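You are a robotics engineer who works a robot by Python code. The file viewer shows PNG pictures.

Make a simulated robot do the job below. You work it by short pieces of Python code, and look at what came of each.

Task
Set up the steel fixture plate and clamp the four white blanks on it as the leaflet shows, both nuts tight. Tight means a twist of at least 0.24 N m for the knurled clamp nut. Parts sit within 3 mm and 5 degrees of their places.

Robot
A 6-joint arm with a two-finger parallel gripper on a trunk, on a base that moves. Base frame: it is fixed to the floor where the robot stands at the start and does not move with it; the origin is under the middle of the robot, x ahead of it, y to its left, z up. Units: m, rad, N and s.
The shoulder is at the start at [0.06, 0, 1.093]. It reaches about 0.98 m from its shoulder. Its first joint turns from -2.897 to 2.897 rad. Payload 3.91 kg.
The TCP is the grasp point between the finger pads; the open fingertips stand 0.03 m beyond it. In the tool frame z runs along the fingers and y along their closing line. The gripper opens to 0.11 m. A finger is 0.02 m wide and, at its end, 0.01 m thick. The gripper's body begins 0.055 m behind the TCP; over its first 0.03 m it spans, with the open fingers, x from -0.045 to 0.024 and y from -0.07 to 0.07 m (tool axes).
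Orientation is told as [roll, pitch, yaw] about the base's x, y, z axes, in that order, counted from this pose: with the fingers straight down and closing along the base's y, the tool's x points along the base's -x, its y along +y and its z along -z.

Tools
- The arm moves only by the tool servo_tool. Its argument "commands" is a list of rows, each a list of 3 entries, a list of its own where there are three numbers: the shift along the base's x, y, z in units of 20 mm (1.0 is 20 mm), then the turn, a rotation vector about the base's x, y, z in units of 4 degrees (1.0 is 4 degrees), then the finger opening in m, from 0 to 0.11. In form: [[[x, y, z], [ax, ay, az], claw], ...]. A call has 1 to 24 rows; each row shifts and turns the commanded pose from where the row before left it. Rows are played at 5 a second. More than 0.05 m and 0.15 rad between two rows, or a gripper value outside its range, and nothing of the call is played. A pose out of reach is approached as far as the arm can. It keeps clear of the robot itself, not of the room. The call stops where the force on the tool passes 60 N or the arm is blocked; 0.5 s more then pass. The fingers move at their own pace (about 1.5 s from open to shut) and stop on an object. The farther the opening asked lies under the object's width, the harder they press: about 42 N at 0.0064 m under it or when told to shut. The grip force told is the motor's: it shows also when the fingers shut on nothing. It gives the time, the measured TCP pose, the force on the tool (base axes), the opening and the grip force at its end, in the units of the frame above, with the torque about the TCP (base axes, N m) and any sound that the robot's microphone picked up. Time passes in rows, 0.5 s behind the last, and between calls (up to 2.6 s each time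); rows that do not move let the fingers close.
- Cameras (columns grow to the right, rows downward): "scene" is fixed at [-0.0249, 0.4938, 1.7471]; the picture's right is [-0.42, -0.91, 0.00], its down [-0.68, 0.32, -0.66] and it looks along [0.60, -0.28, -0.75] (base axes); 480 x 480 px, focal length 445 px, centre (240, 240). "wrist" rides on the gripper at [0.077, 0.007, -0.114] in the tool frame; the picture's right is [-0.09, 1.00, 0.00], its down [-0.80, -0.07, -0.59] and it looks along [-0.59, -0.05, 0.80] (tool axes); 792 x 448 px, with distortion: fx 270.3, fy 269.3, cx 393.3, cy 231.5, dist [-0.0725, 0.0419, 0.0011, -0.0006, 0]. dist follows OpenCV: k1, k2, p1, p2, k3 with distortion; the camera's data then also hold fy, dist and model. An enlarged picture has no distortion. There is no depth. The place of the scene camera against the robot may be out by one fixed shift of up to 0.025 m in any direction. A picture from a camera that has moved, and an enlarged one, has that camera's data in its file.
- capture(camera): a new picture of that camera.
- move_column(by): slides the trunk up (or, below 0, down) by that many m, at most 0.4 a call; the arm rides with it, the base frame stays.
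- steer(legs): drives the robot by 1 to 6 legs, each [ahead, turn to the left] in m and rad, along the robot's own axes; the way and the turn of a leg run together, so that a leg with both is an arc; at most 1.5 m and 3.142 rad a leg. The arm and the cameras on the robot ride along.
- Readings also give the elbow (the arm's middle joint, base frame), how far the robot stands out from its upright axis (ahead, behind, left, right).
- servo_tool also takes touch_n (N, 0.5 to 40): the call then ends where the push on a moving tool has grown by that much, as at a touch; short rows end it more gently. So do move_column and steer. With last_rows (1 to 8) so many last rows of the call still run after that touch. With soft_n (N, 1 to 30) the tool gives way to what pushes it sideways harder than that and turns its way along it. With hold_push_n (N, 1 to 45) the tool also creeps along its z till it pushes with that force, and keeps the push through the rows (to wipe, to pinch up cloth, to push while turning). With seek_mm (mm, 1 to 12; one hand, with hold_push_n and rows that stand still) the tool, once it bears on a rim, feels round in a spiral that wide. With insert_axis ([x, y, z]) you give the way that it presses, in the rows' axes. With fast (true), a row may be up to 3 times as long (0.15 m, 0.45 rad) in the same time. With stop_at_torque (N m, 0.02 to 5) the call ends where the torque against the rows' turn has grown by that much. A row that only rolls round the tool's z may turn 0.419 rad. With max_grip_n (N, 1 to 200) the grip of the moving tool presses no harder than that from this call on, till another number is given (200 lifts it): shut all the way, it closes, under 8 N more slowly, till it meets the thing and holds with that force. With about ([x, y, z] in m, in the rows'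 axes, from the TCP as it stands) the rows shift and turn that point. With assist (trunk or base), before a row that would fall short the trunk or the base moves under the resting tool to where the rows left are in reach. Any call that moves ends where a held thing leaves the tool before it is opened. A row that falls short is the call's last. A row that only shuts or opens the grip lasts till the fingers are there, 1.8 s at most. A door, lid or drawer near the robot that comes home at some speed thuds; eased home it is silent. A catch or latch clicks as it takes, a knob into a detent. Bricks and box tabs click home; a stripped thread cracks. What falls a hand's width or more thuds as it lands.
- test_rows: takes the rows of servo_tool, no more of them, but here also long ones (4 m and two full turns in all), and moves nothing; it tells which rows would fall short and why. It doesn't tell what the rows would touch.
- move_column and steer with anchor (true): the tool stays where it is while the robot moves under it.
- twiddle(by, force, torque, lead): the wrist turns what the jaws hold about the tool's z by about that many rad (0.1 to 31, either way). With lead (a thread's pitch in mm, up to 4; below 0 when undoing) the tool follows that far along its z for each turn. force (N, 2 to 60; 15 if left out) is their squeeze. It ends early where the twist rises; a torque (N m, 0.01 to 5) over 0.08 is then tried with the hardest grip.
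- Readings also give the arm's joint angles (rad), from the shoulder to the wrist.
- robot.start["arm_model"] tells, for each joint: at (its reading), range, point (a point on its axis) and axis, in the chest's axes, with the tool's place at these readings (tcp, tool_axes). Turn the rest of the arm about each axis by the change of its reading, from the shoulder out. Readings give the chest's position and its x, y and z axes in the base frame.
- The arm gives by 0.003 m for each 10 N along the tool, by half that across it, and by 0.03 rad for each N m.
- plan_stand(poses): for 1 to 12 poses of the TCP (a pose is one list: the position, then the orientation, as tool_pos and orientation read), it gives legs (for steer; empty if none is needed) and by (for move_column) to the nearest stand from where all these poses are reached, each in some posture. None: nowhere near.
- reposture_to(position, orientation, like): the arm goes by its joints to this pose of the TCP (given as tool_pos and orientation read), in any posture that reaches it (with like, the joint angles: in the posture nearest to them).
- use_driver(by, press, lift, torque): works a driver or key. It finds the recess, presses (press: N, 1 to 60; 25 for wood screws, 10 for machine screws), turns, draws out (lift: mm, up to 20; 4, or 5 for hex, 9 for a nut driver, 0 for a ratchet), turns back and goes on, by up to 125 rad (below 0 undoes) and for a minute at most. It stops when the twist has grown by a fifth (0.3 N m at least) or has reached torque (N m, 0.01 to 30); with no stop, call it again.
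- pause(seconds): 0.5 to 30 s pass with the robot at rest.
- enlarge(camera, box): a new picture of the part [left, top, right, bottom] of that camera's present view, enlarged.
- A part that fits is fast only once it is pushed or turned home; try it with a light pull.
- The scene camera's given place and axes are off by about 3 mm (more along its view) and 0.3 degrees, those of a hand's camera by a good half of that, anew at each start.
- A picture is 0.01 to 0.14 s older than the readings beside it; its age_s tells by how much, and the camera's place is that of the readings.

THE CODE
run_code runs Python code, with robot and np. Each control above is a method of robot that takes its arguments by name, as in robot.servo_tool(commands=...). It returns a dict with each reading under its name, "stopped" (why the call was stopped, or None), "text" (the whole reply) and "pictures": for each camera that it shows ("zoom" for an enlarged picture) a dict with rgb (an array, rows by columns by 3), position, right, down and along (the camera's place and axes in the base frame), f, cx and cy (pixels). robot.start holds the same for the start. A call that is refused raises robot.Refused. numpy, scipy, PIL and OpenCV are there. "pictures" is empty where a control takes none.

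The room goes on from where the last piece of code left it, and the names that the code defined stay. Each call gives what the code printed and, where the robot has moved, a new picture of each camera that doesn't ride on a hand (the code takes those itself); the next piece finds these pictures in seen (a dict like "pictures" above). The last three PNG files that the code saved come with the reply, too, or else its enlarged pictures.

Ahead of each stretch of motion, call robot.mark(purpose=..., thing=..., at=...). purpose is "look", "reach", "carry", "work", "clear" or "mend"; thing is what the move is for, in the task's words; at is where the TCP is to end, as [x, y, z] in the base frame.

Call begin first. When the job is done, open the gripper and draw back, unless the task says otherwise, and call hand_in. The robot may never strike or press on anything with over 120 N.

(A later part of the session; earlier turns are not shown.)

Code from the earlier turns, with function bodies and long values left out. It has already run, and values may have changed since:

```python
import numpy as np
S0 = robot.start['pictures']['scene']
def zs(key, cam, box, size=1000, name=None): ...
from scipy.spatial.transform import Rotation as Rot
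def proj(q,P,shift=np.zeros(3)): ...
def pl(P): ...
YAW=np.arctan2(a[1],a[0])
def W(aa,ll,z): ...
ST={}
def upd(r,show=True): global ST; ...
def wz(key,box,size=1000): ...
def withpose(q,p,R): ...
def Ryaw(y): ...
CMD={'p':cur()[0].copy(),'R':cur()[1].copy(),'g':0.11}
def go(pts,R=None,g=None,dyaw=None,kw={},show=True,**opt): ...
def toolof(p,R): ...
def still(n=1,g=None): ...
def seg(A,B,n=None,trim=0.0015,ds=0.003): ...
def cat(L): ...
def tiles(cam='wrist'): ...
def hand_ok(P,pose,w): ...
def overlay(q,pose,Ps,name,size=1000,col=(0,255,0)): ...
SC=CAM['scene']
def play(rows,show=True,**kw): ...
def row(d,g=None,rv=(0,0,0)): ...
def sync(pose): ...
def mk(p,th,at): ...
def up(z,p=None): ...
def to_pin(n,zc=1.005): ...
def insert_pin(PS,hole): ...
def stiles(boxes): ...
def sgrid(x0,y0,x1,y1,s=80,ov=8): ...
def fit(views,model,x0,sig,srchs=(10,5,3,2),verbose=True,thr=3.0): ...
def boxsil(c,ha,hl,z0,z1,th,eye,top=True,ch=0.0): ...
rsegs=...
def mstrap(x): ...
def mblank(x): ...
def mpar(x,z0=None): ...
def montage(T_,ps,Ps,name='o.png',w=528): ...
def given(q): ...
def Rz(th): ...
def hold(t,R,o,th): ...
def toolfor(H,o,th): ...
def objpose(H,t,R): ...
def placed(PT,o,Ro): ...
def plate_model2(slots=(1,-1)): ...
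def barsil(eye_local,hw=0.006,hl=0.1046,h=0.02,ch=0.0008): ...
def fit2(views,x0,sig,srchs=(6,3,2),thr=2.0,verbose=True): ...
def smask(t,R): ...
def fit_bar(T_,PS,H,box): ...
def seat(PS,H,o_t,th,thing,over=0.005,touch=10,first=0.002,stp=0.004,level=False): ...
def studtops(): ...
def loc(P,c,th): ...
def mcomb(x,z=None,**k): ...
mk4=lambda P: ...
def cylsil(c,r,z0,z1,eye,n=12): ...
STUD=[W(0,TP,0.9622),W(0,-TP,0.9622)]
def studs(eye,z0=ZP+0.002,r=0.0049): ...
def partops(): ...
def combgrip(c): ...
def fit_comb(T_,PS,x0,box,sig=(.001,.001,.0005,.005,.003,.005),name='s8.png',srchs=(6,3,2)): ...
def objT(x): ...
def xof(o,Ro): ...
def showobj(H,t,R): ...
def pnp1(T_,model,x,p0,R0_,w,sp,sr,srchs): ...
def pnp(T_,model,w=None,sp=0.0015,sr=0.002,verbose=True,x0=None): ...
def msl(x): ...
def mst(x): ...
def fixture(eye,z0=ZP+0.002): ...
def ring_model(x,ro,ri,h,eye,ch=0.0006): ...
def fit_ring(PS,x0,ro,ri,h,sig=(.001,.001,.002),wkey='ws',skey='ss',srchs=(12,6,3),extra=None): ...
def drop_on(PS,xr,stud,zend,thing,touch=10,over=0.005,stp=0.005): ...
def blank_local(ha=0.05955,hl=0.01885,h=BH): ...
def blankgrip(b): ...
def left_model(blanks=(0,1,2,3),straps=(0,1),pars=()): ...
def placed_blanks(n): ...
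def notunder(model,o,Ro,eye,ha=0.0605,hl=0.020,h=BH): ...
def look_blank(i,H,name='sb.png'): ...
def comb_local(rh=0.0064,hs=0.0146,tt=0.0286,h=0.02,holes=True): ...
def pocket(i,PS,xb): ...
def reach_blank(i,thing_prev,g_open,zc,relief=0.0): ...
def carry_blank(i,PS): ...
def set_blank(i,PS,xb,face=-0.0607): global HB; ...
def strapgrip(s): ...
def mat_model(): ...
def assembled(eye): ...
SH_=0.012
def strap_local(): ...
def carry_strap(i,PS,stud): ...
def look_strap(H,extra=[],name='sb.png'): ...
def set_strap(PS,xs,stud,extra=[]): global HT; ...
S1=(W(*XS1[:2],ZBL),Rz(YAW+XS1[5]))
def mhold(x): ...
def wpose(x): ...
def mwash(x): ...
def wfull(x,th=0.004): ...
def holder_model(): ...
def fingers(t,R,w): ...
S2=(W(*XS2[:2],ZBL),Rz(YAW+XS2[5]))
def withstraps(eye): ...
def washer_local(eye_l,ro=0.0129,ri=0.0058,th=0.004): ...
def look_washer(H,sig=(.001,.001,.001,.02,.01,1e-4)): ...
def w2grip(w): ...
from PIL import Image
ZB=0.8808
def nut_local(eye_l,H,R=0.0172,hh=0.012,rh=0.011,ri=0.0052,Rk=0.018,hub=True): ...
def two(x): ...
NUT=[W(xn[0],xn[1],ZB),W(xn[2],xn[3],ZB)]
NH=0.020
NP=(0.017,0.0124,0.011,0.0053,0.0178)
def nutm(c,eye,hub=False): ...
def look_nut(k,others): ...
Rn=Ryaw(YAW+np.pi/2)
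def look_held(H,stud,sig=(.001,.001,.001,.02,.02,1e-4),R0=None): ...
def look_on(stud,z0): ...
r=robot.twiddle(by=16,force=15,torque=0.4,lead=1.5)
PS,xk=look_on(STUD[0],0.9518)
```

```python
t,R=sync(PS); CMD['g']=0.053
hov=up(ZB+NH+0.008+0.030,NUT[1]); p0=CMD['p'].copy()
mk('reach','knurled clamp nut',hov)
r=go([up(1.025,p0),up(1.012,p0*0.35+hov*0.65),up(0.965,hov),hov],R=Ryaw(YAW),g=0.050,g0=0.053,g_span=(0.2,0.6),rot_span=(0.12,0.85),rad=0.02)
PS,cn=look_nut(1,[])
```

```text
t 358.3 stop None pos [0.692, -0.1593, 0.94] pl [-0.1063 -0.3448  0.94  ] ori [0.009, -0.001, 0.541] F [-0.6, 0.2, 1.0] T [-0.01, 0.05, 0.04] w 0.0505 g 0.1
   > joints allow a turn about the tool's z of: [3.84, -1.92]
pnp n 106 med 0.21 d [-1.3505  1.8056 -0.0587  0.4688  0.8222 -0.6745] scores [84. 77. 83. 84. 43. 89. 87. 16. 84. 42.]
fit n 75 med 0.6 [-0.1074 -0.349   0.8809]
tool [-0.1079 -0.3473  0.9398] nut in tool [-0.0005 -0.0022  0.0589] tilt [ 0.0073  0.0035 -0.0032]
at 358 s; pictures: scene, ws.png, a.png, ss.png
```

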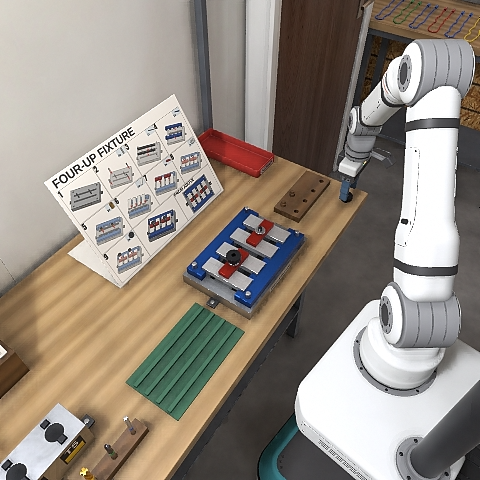

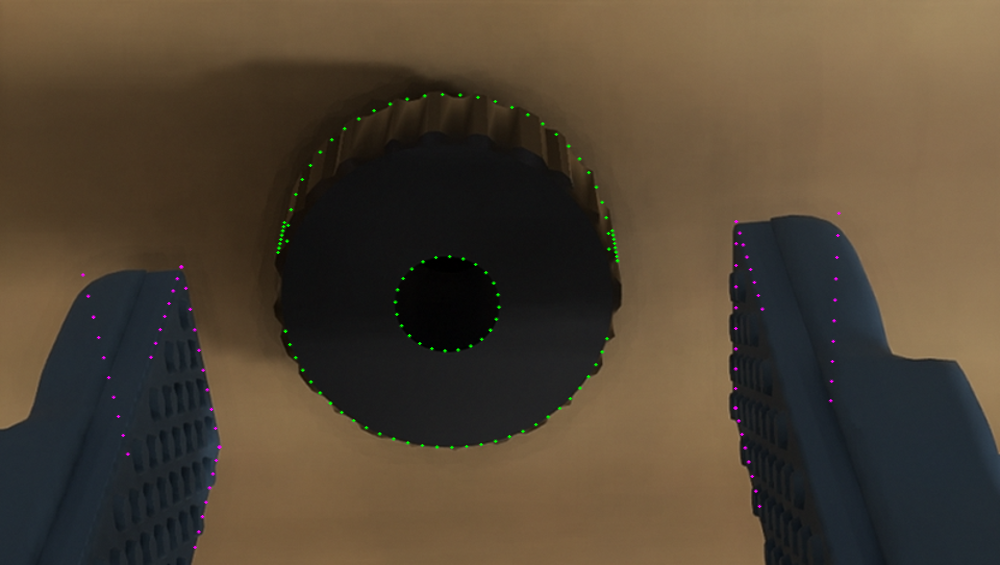

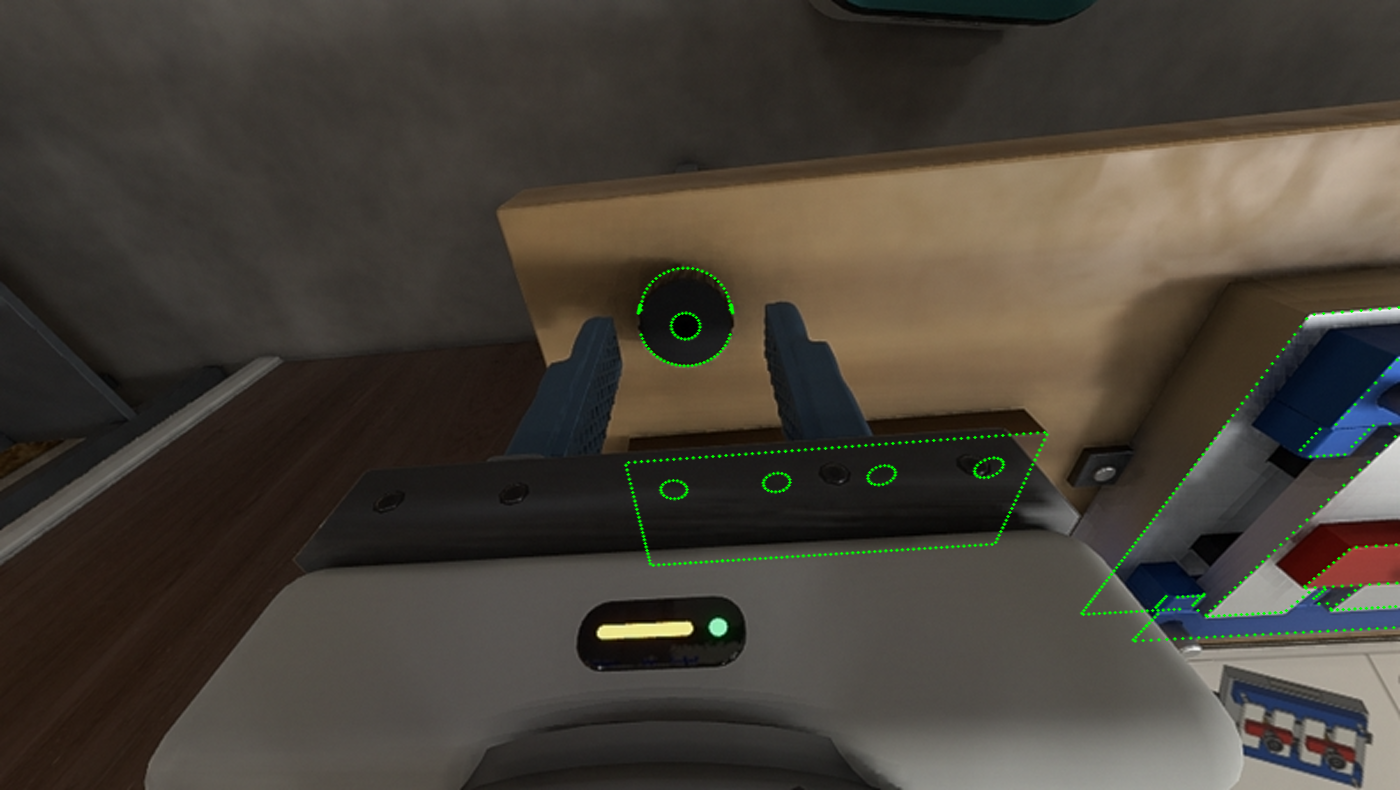

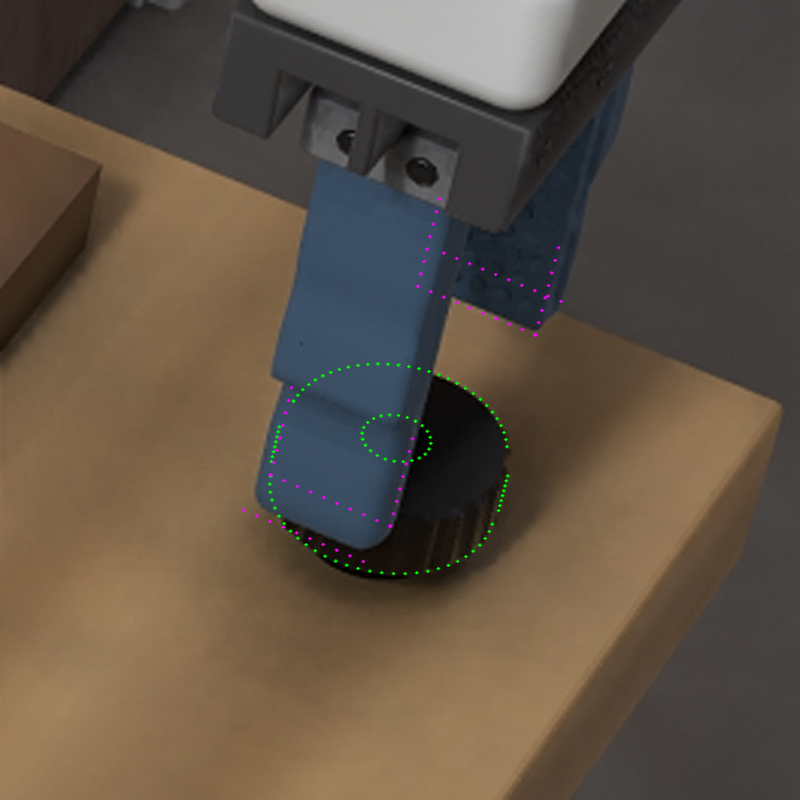

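```python
t,R=sync(PS); Rg=Ryaw(YAW); tg=cn+[0,0,0.034]-Rg@[0.0001,0,0]; d=tg-t; rv=Rot.from_matrix(Rg@R.T).as_rotvec()*[0.7,0.7,0]; print(d,rv)
mk('reach','knurled clamp nut',tg)
r=play([row([d[0],d[1],d[2]*0.35],None,rv),row([0,0,d[2]*0.4]),row([0,0,d[2]*0.25],0.046)])
PS,cn=look_nut(1,[])
```

```text
[ 0.0014 -0.0012 -0.0249] [-0.0051 -0.0024  0.    ]
t 359.5 stop None pos [0.6937, -0.1622, 0.9152] pl [-0.1064 -0.3482  0.9152] ori [0.006, -0.004, 0.542] F [0.4, -0.8, -0.3] T [0.02, -0.03, 0.01] w 0.0463 g 0.1
   > joints allow a turn about the tool's z of: [3.84, -1.92]
pnp n 69 med 0.29 d [-0.0075  2.0163  0.8082  0.6194  0.4084  0.0967] scores [51. 54. 57. 56. 50. 54. 51. 48. 56. 50.]
fit n 59 med 0.81 [-0.1075 -0.349   0.881 ]
tool [-0.1075 -0.3495  0.915 ] nut in tool [0.0001 0.0004 0.034 ] tilt [ 0.0048 -0.0024 -0.0029]
at 360 s; pictures: scene, ws.png, a.png, ss.png
```

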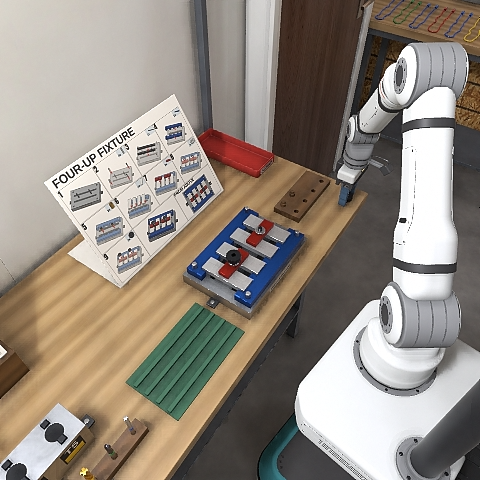

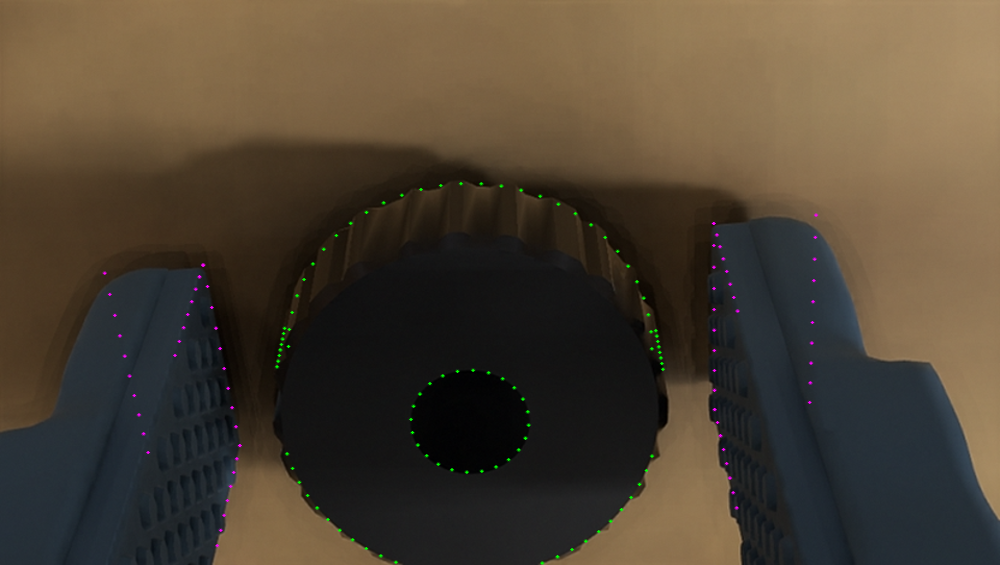

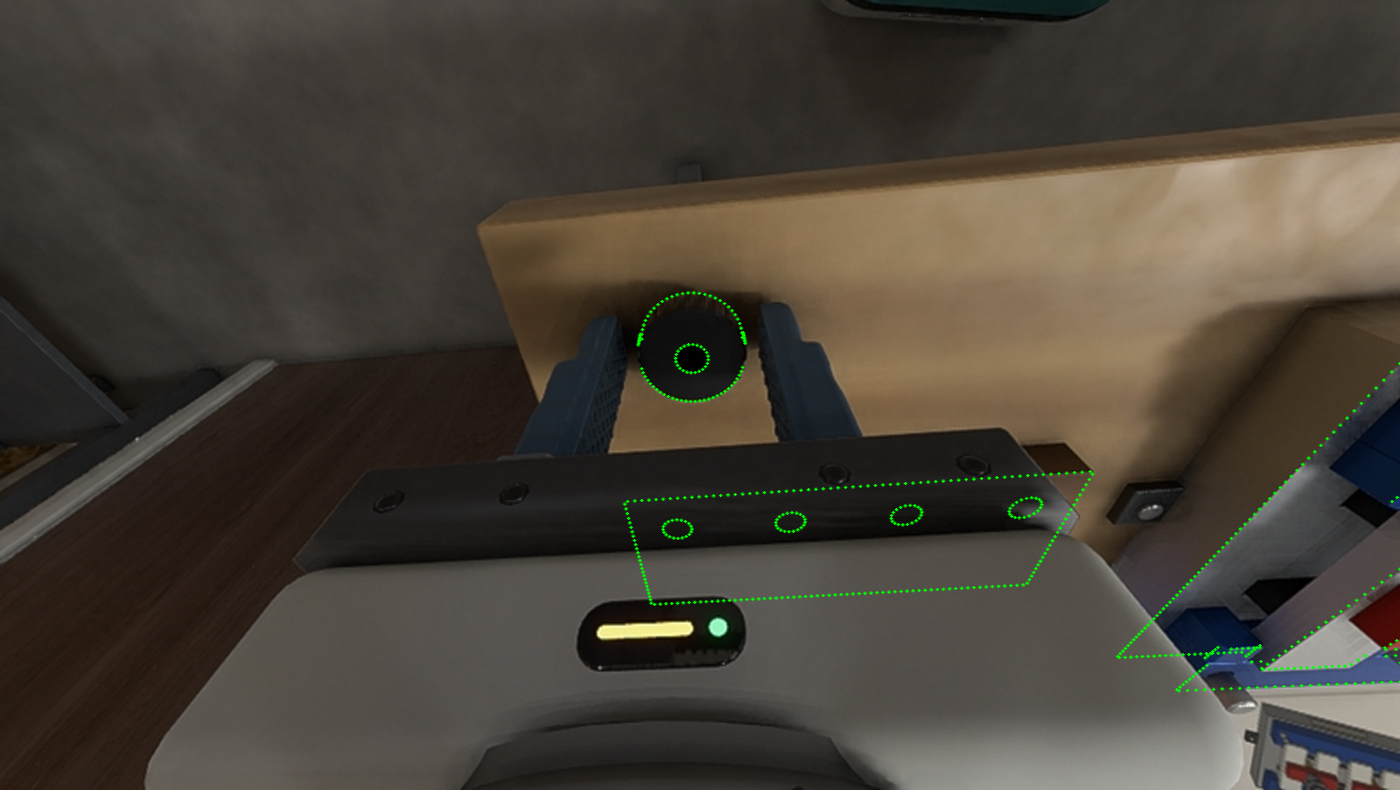

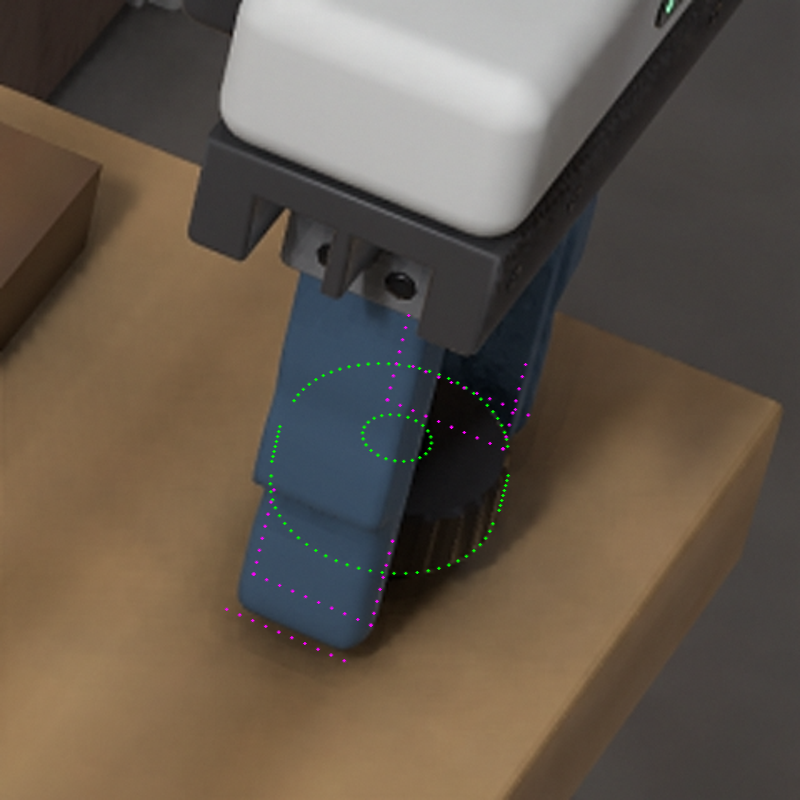

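```python
t,R=sync(PS)
r=play(still(1,0.0))
HN=(np.array([0.0001,0.0,0.034]),Rn.T@Rz(YAW))
hov=up(0.9627+0.005,STUD[1])-Rn@HN[0]; p0=CMD['p'].copy()
mk('carry','knurled clamp nut',hov)
if 0.030<r['gripper_width']<0.038:
    r=go([up(0.985,p0),up(1.018,p0*0.5+hov*0.5),up(1.018,hov),hov],R=Rn,g=0.0,rot_span=(0.1,0.85))
PS,xk=look_held(HN,STUD[1])
```

```text
t 361.1 stop None pos [0.6922, -0.1613, 0.9152] pl [-0.1072 -0.3466  0.9152] ori [0.006, -0.004, 0.542] F [-0.1, 0.2, -0.4] T [-0.01, 0.01, 0.02] w 0.0342 g 42.1
   > mean force: [0.03, -0.1, -0.08]
   > joints allow a turn about the tool's z of: [3.84, -1.92]
t 365.6 stop None pos [0.6353, 0.1466, 1.003] pl [ 0.0026 -0.0534  1.003 ] ori [0.0, -0.002, 2.113] F [-0.2, 0.2, -1.2] T [0.0, 0.02, 0.0] w 0.0342 g 42.2
   > joints allow a turn about the tool's z of: [4.887, -1.047]
pnp n 328 med 0.21 d [ 0.4657  0.5373  0.1681 -1.7256  2.9997 -0.9795] scores [265. 266. 152. 158. 265. 275. 273. 270. 271. 263.]
fit n [67, 42] med 0.52 [ 0.0006 -0.0547  0.968  -0.0049 -0.0008 -0.    ]
in tool [ 0.0002 -0.0001  0.0335] off stud [0.0006 0.0032 0.0058] tool z [-0.0029 -0.0036 -1.    ]
at 366 s; pictures: scene, ww.png, sw.png
```

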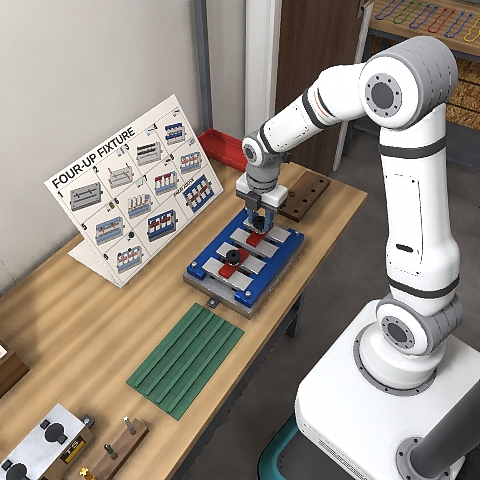

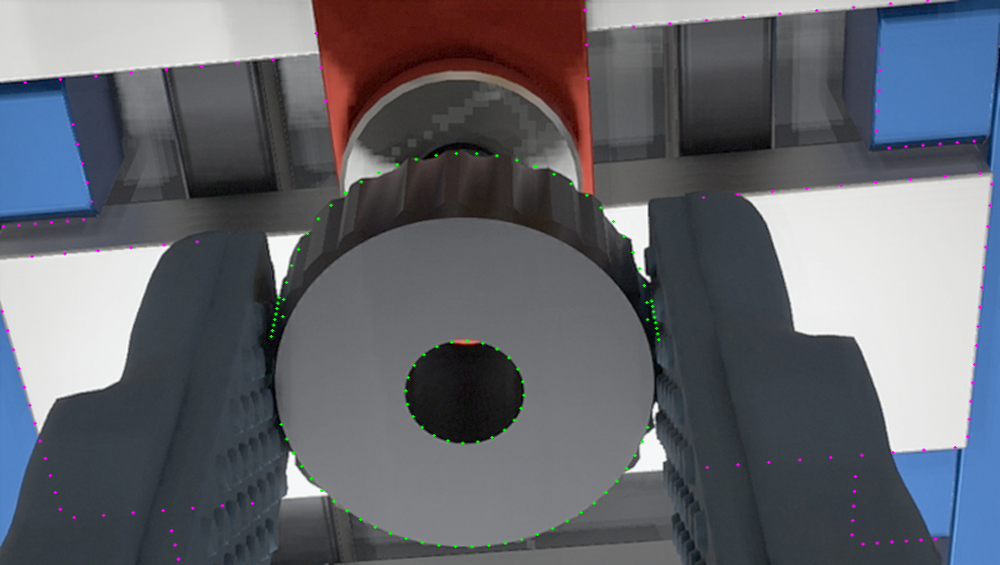

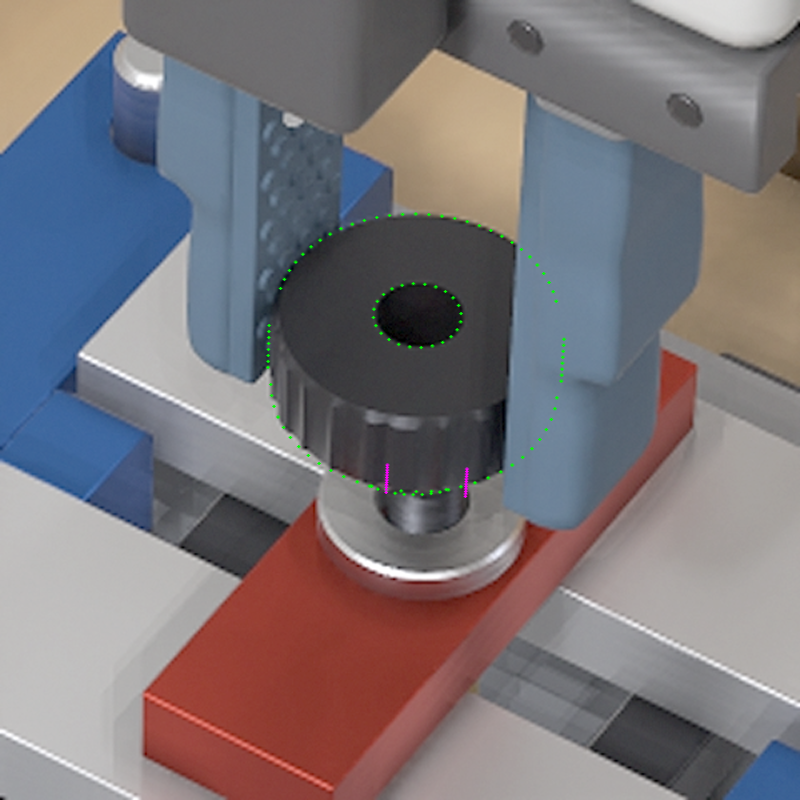

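```python
t,R=sync(PS); d=up(0.9645,STUD[1])-W(*xk[:3]); print(d)
mk('carry','knurled clamp nut',t+d-[0,0,0.007])
r=play([row([d[0],d[1],d[2]*0.5]),row([0,0,d[2]*0.5])],touch_n=4)
HN=(np.array([0.0002,0.0,0.0337]),HN[1])
PS,xk=look_held(HN,STUD[1])
```

```text
[ 0.0011 -0.003  -0.0035]
t 366.5 stop None pos [0.6367, 0.1449, 0.9998] pl [ 0.003  -0.0556  0.9998] ori [0.0, -0.002, 2.113] F [1.5, 0.3, -0.4] T [0.02, -0.01, 0.03] w 0.0342 g 42.4
   > joints allow a turn about the tool's z of: [4.887, -1.047]
pnp n 293 med 0.19 d [-0.5174  2.1849  0.6898 -1.8616  4.2469  0.0665] scores [225. 134. 192. 241. 128. 220. 226. 139. 193. 129.]
fit n [58, 41] med 0.43 [-0.0004 -0.0589  0.9648 -0.0069 -0.0049 -0.    ]
in tool [ 0.0003 -0.0001  0.0333] off stud [-0.0004 -0.001   0.0026] tool z [-0.0016 -0.0024 -1.    ]
at 366 s; pictures: scene, ww.png, sw.png
```

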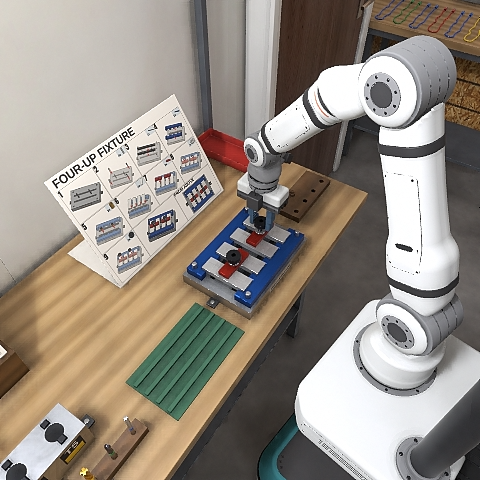

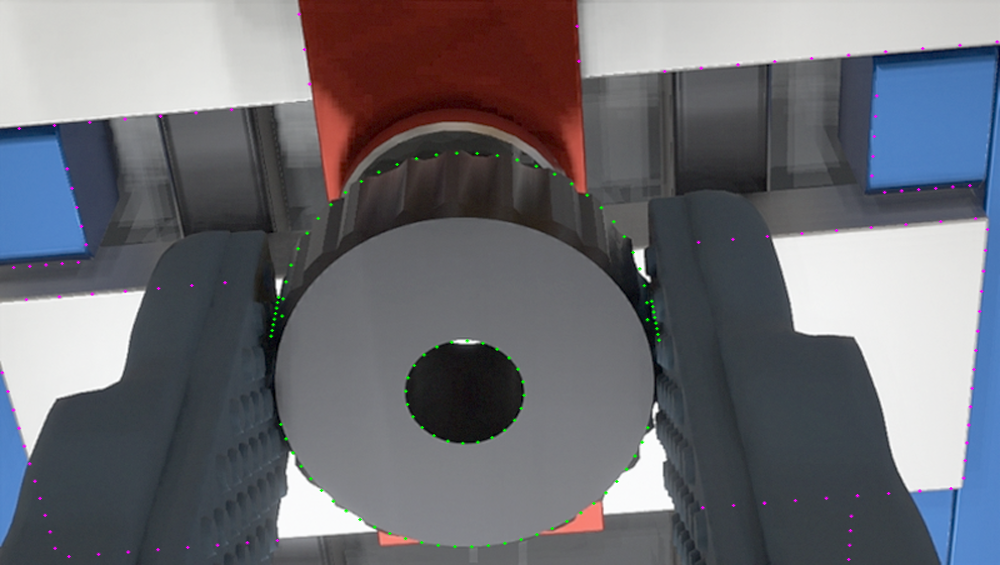

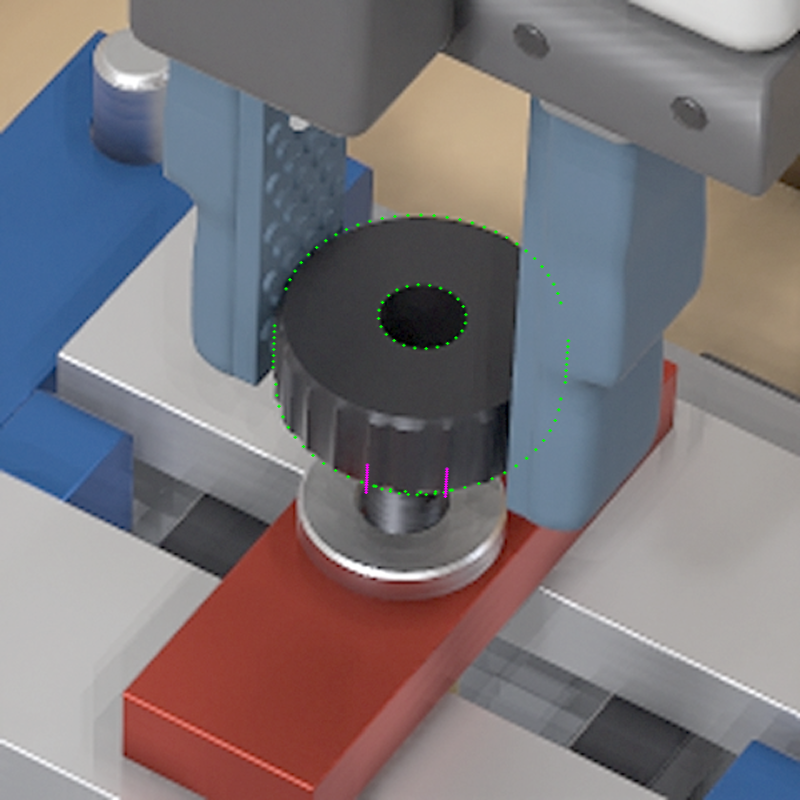

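```python
t,R=sync(PS); d=up(0.9574,STUD[1])-W(*xk[:3]); print(d)
mk('carry','knurled clamp nut',t+d)
r=play([row([d[0]*0.8,d[1]*0.8,-0.001])]+[row([0,0,-0.002]) for _ in range(4)],touch_n=4)
PS,xk=look_held(HN,STUD[1])
```

```text
[-0.0002  0.0011 -0.0074]
t 368.0 stop stopped in row 5: the force on the tool changed by as much as was asked; the commanded pose now lies on the row's line, as far along as the tool got pos [0.6363, 0.1429, 0.9929] pl [ 0.0016 -0.0571  0.9929] ori [0.001, -0.002, 2.113] F [-0.6, 0.5, -2.4] T [-0.02, -0.01, -0.02] w 0.0343 g 42.2
   > joints allow a turn about the tool's z of: [4.887, -1.047]
   > stopped in row 5: the force on the tool changed by as much as was asked; the commanded pose now lies on the row's line, as far along as the tool got
pnp n 299 med 0.21 d [ 0.6967  1.226  -0.2931 -2.4628  2.2083 -0.5292] scores [245. 241. 169. 242. 245. 240. 235. 249. 236. 244.]
fit n [60, 43] med 0.57 [ 0.0007 -0.0579  0.9578 -0.001  -0.0132 -0.    ]
in tool [-0.0002 -0.0003  0.0335] off stud [ 0.0007 -0.     -0.0044] tool z [-0.0034 -0.0025 -1.    ]
at 368 s; pictures: scene, ww.png, sw.png
```

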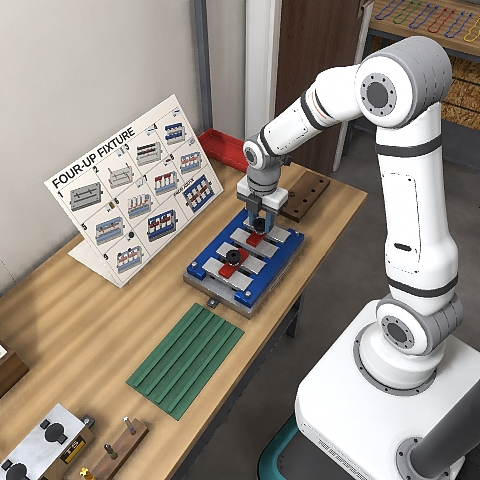

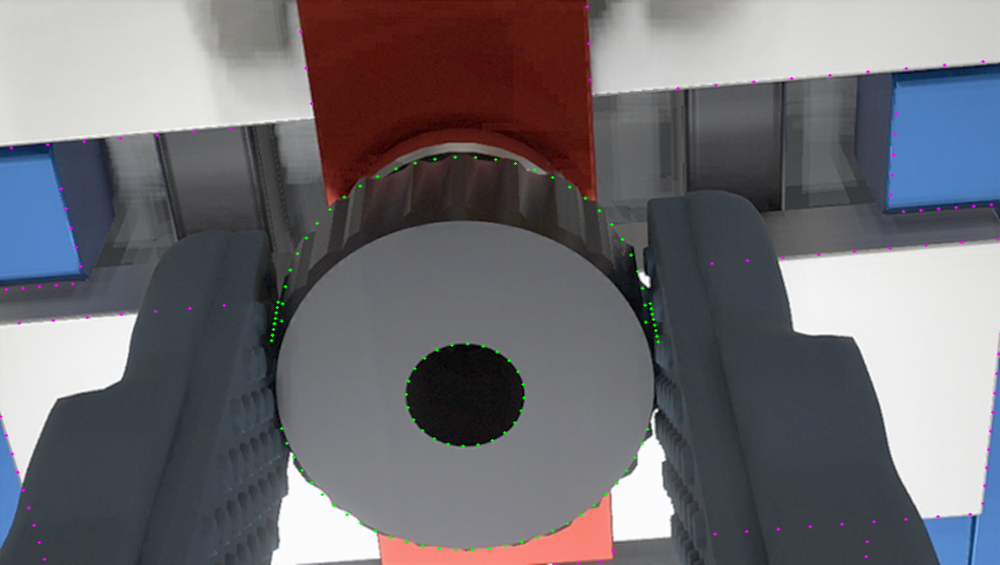

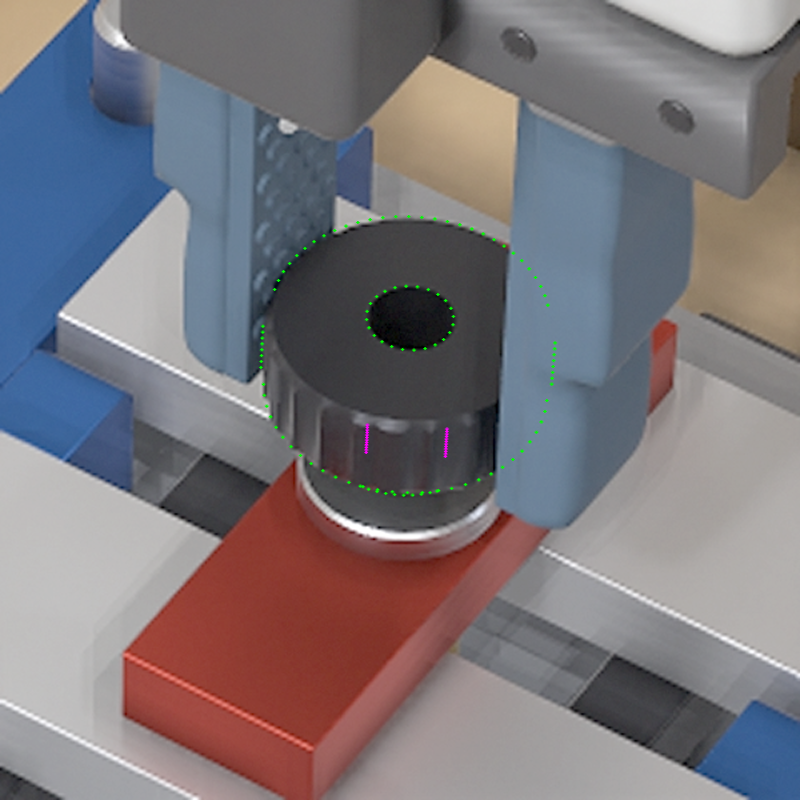

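```python
mk('work','knurled clamp nut',np.array(ST['tool_pos'])-[0,0,0.006])
r=robot.twiddle(by=31,force=15,torque=0.4,lead=1.5); upd(r)
PS,xk=look_on(STUD[1],0.9533)
```

```text
t 432.2 stop None pos [0.6365, 0.1452, 0.9875] pl [ 0.003  -0.0552  0.9875] ori [0.003, -0.008, -2.438] F [-0.2, -0.3, -0.1] T [0.0, 0.0, 0.0] w 0.0528 g 0.1
   > mean force: [-0.12, 0.08, 0.18]
   > fingers rolled: 20.246
   > strokes: 7
pnp n 375 med 0.36 d [-0.7134 -0.2704 -0.0201  0.3523 -1.149  -0.7884] scores [279. 278. 283. 279. 281. 286. 276. 282.]
fit n [68, 1] med 0.47 [-0.     -0.0579  0.9531 -0.0014  0.0005 -0.    ]
in tool [0.0006 0.     0.034 ] off stud [-0.      0.     -0.0091] tool z [ 0.0002 -0.0033 -1.    ]
at 432 s; pictures: scene, ww.png, sw.png
```

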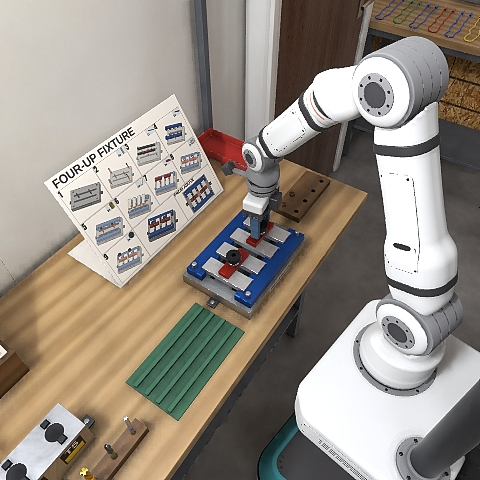

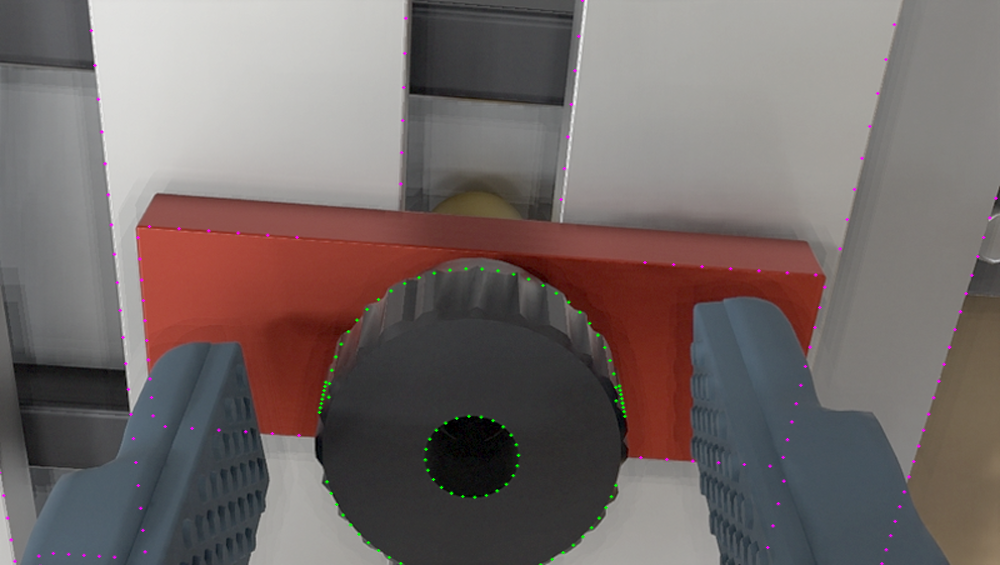

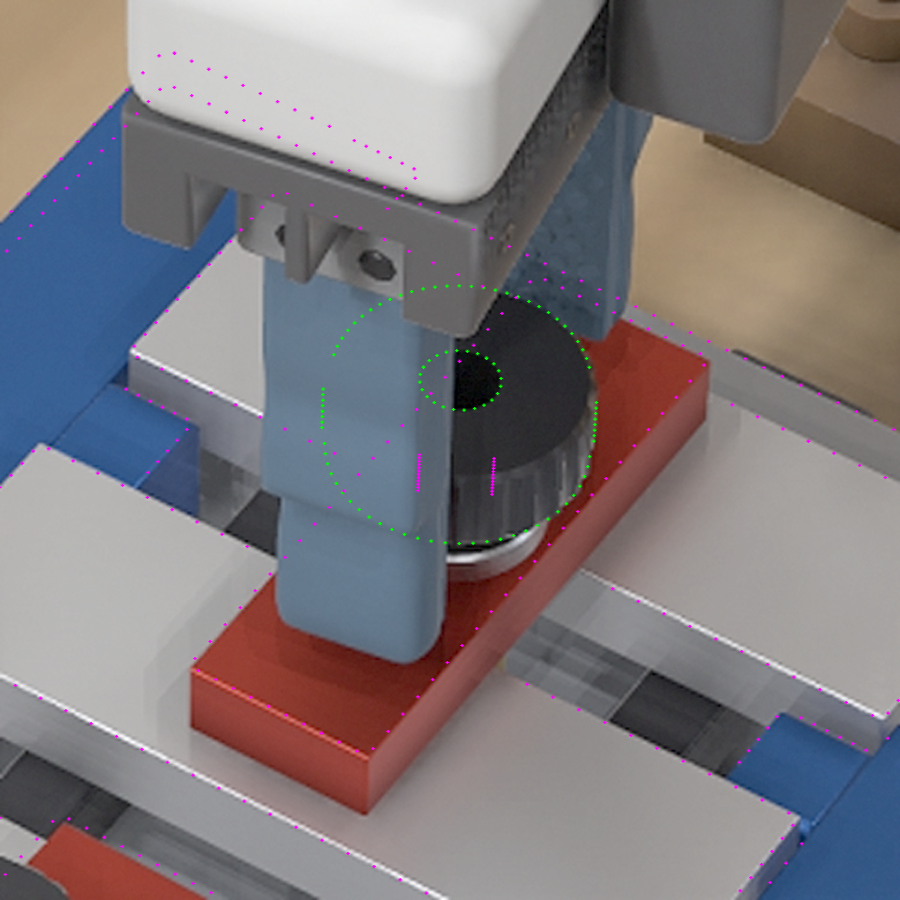

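```python
mk('work','knurled clamp nut',np.array(ST['tool_pos'])-[0,0,0.0016])
r=robot.twiddle(by=16,force=15,torque=0.4,lead=1.5); upd(r)
PS,xk=look_on(STUD[1],0.9518)
```

```text
t 479.8 stop the twist at the wrist rose to the torque asked for pos [0.6373, 0.1441, 0.9848] pl [ 0.0031 -0.0566  0.9848] ori [-0.005, 0.002, -0.208] F [0.2, 0.0, 0.6] T [0.01, 0.0, 0.0] w 0.0533 g 0.1
   > mean force: [-0.08, 0.13, 0.07]
   > fingers rolled: 7.191
   > strokes: 5
   > stopped: the twist at the wrist rose to the torque asked for
pnp n 383 med 0.28 d [ 0.8923 -0.0436 -0.3174 -2.1909  0.5423  0.1033] scores [283. 286. 307. 216. 296. 282. 299. 289.]
fit n [70, 41] med 0.69 [ 0.0002 -0.0577  0.9518  0.      0.0025  0.    ]
in tool [0.0022 0.     0.0333] off stud [ 0.0002  0.0002 -0.0104] tool z [-0.005  -0.009  -0.9999]
at 480 s; pictures: scene, ww.png, sw.png
```

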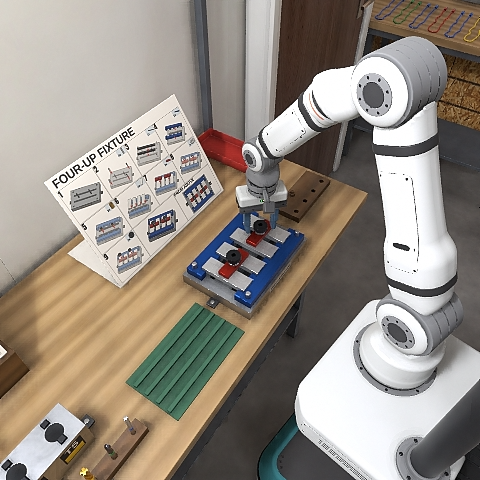

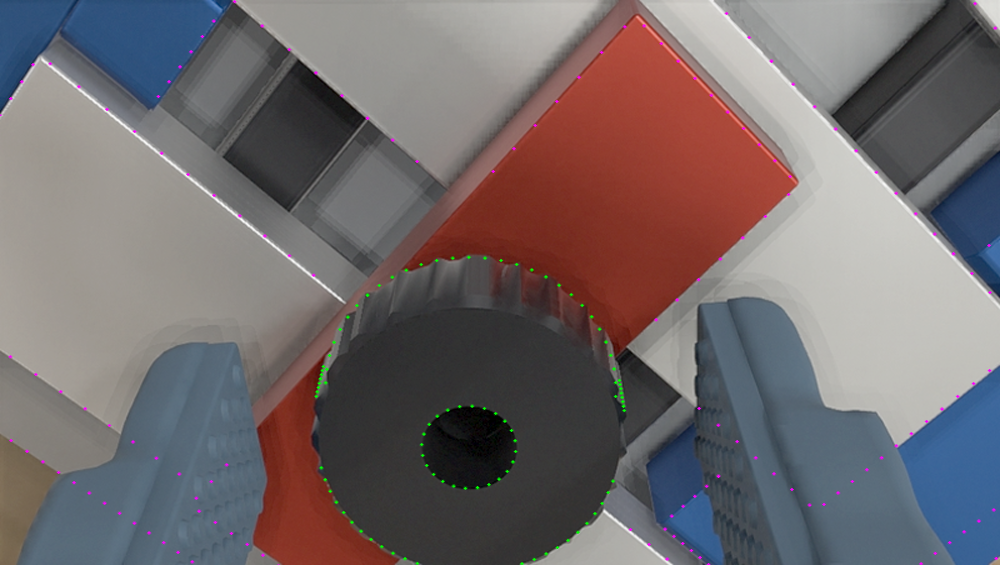

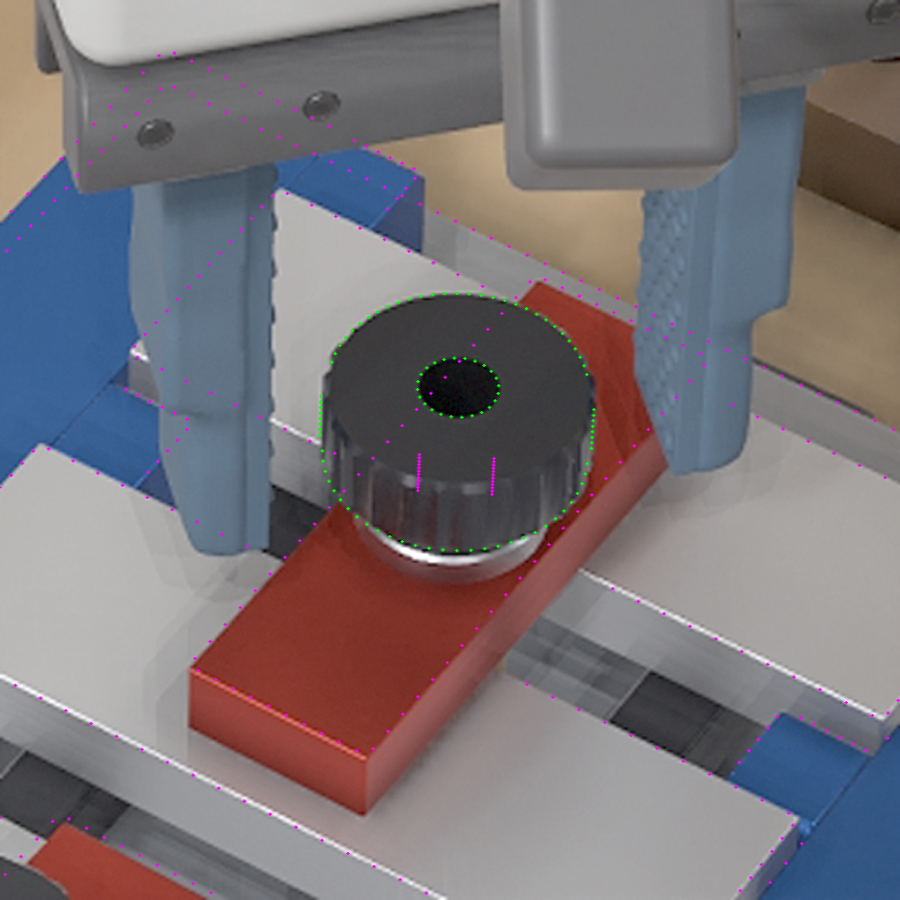

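```python
t,R=sync(PS); CMD['g']=0.053
end=W(-0.07,-0.10,1.12); mk('clear','knurled clamp nut',end)
r=go([up(1.05),end],g=0.07,g0=0.053,g_span=(0.3,0.9),rad=0.025)
q=zs('fin','scene',[178,195,318,335],1100)
T_=tiles(); eye=given(T_[0])[0]
qq=robot.enlarge(camera='wrist',box=[330,20,730,246])['pictures']['zoom']; Image.fromarray(qq['rgb']).resize((1200,678),Image.BICUBIC).save('a.png')
# straps: pose in the plate's frame
sm=cat([seg(A,B,24 if i%2 else 10) for i,(A,B) in enumerate(rsegs(np.array([0,0,0,0.0138,0.0426,SH_+0.0003])))])
for nm,S,st in (('left',S1,STUD[0]),('right',S2,STUD[1])):
    uv=proj(withpose(S0,*SC),up(0.947,st)); qs=zs('st'+nm,'scene',[int(uv[0])-24,int(uv[1])-24,int(uv[0])+24,int(uv[1])+24],600,'tmp.png')
    def mf(P,st=st):
        ok=np.ones(len(P),bool)
        for z in (0.9595,0.9715):
            s=(z-P[:,2])/(SC[0][2]-P[:,2]); Y=P+s[:,None]*(SC[0]-P); ok&=np.linalg.norm(Y[:,:2]-st[:2],axis=1)>0.02
        return ok
    x=fit2([(qs,SC,sm,mf)],xof(*S),(.002,.002,.0002,.002,.002,.05),srchs=(8,4,3)); print(nm,'centre off stud mm',((x[:2]-pl(st)[:2])*1000).round(1),'turn deg',np.degrees(x[5]).round(1))
```

```text
t 481.6 stop None pos [0.5974, 0.0715, 1.1221] pl [-0.0685 -0.0983  1.1221] ori [-0.008, -0.002, -0.206] F [1.1, 0.0, 0.2] T [0.01, -0.01, 0.04] w 0.0701 g 0.0
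   > joints allow a turn about the tool's z of: [2.618, -3.316]
fit n [43] med 0.38 [-0.0005  0.0582  0.935  -0.0011 -0.0003 -0.0163]
left centre off stud mm [-0.5  0.3] turn deg -0.9
fit n [32] med 0.31 [-0.0001 -0.0578  0.935  -0.0008 -0.0002 -0.0084]
right centre off stud mm [-0.1  0.1] turn deg -0.5
at 482 s; pictures: scene, fin.png, a.png, tmp.png
```

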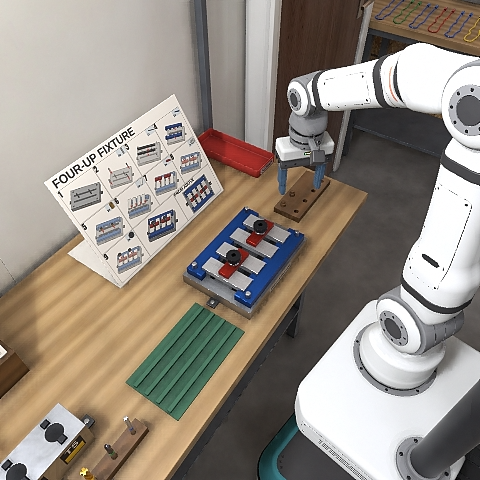

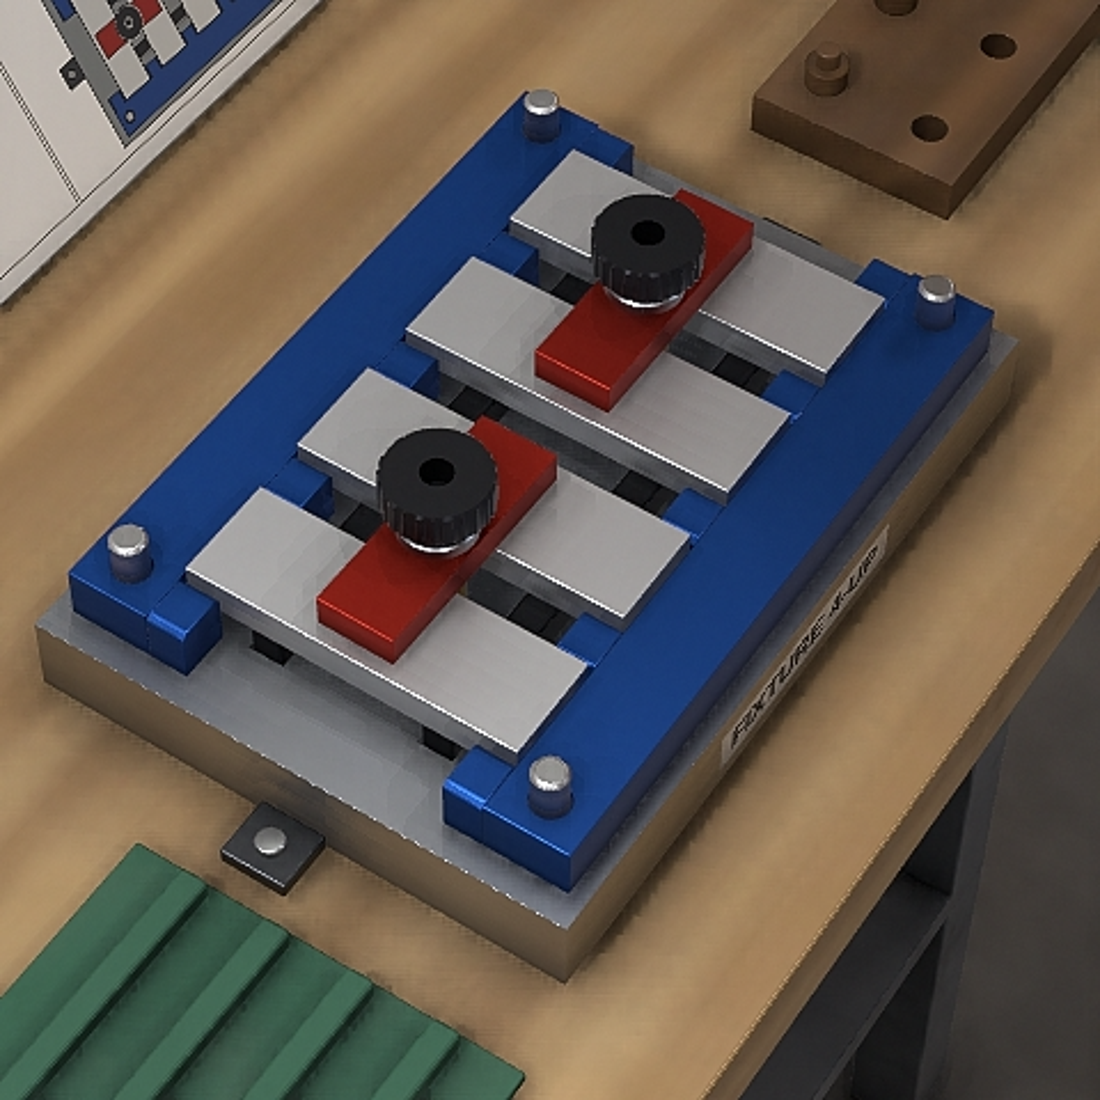

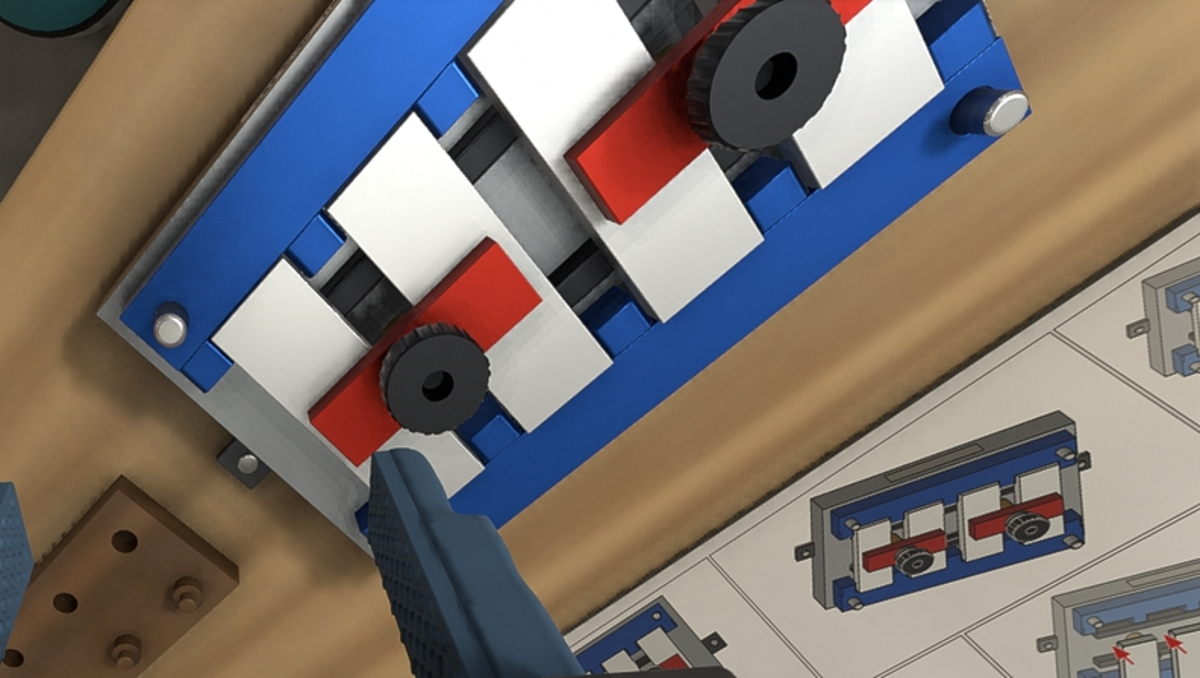

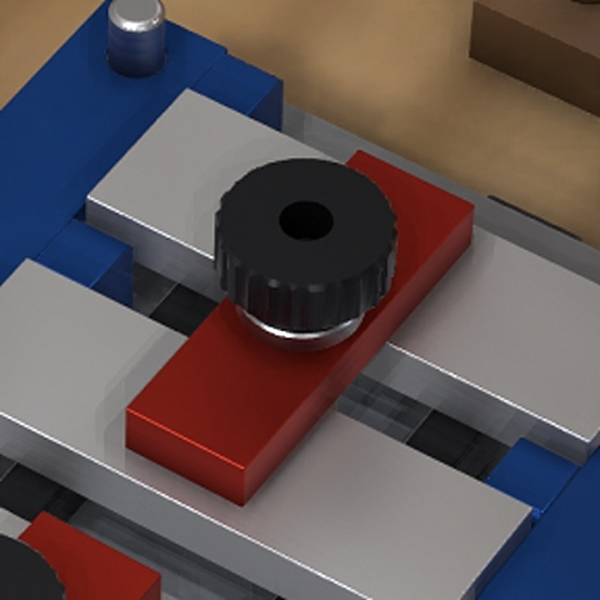

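Request:
hand_in()

```text
Handed in.
```

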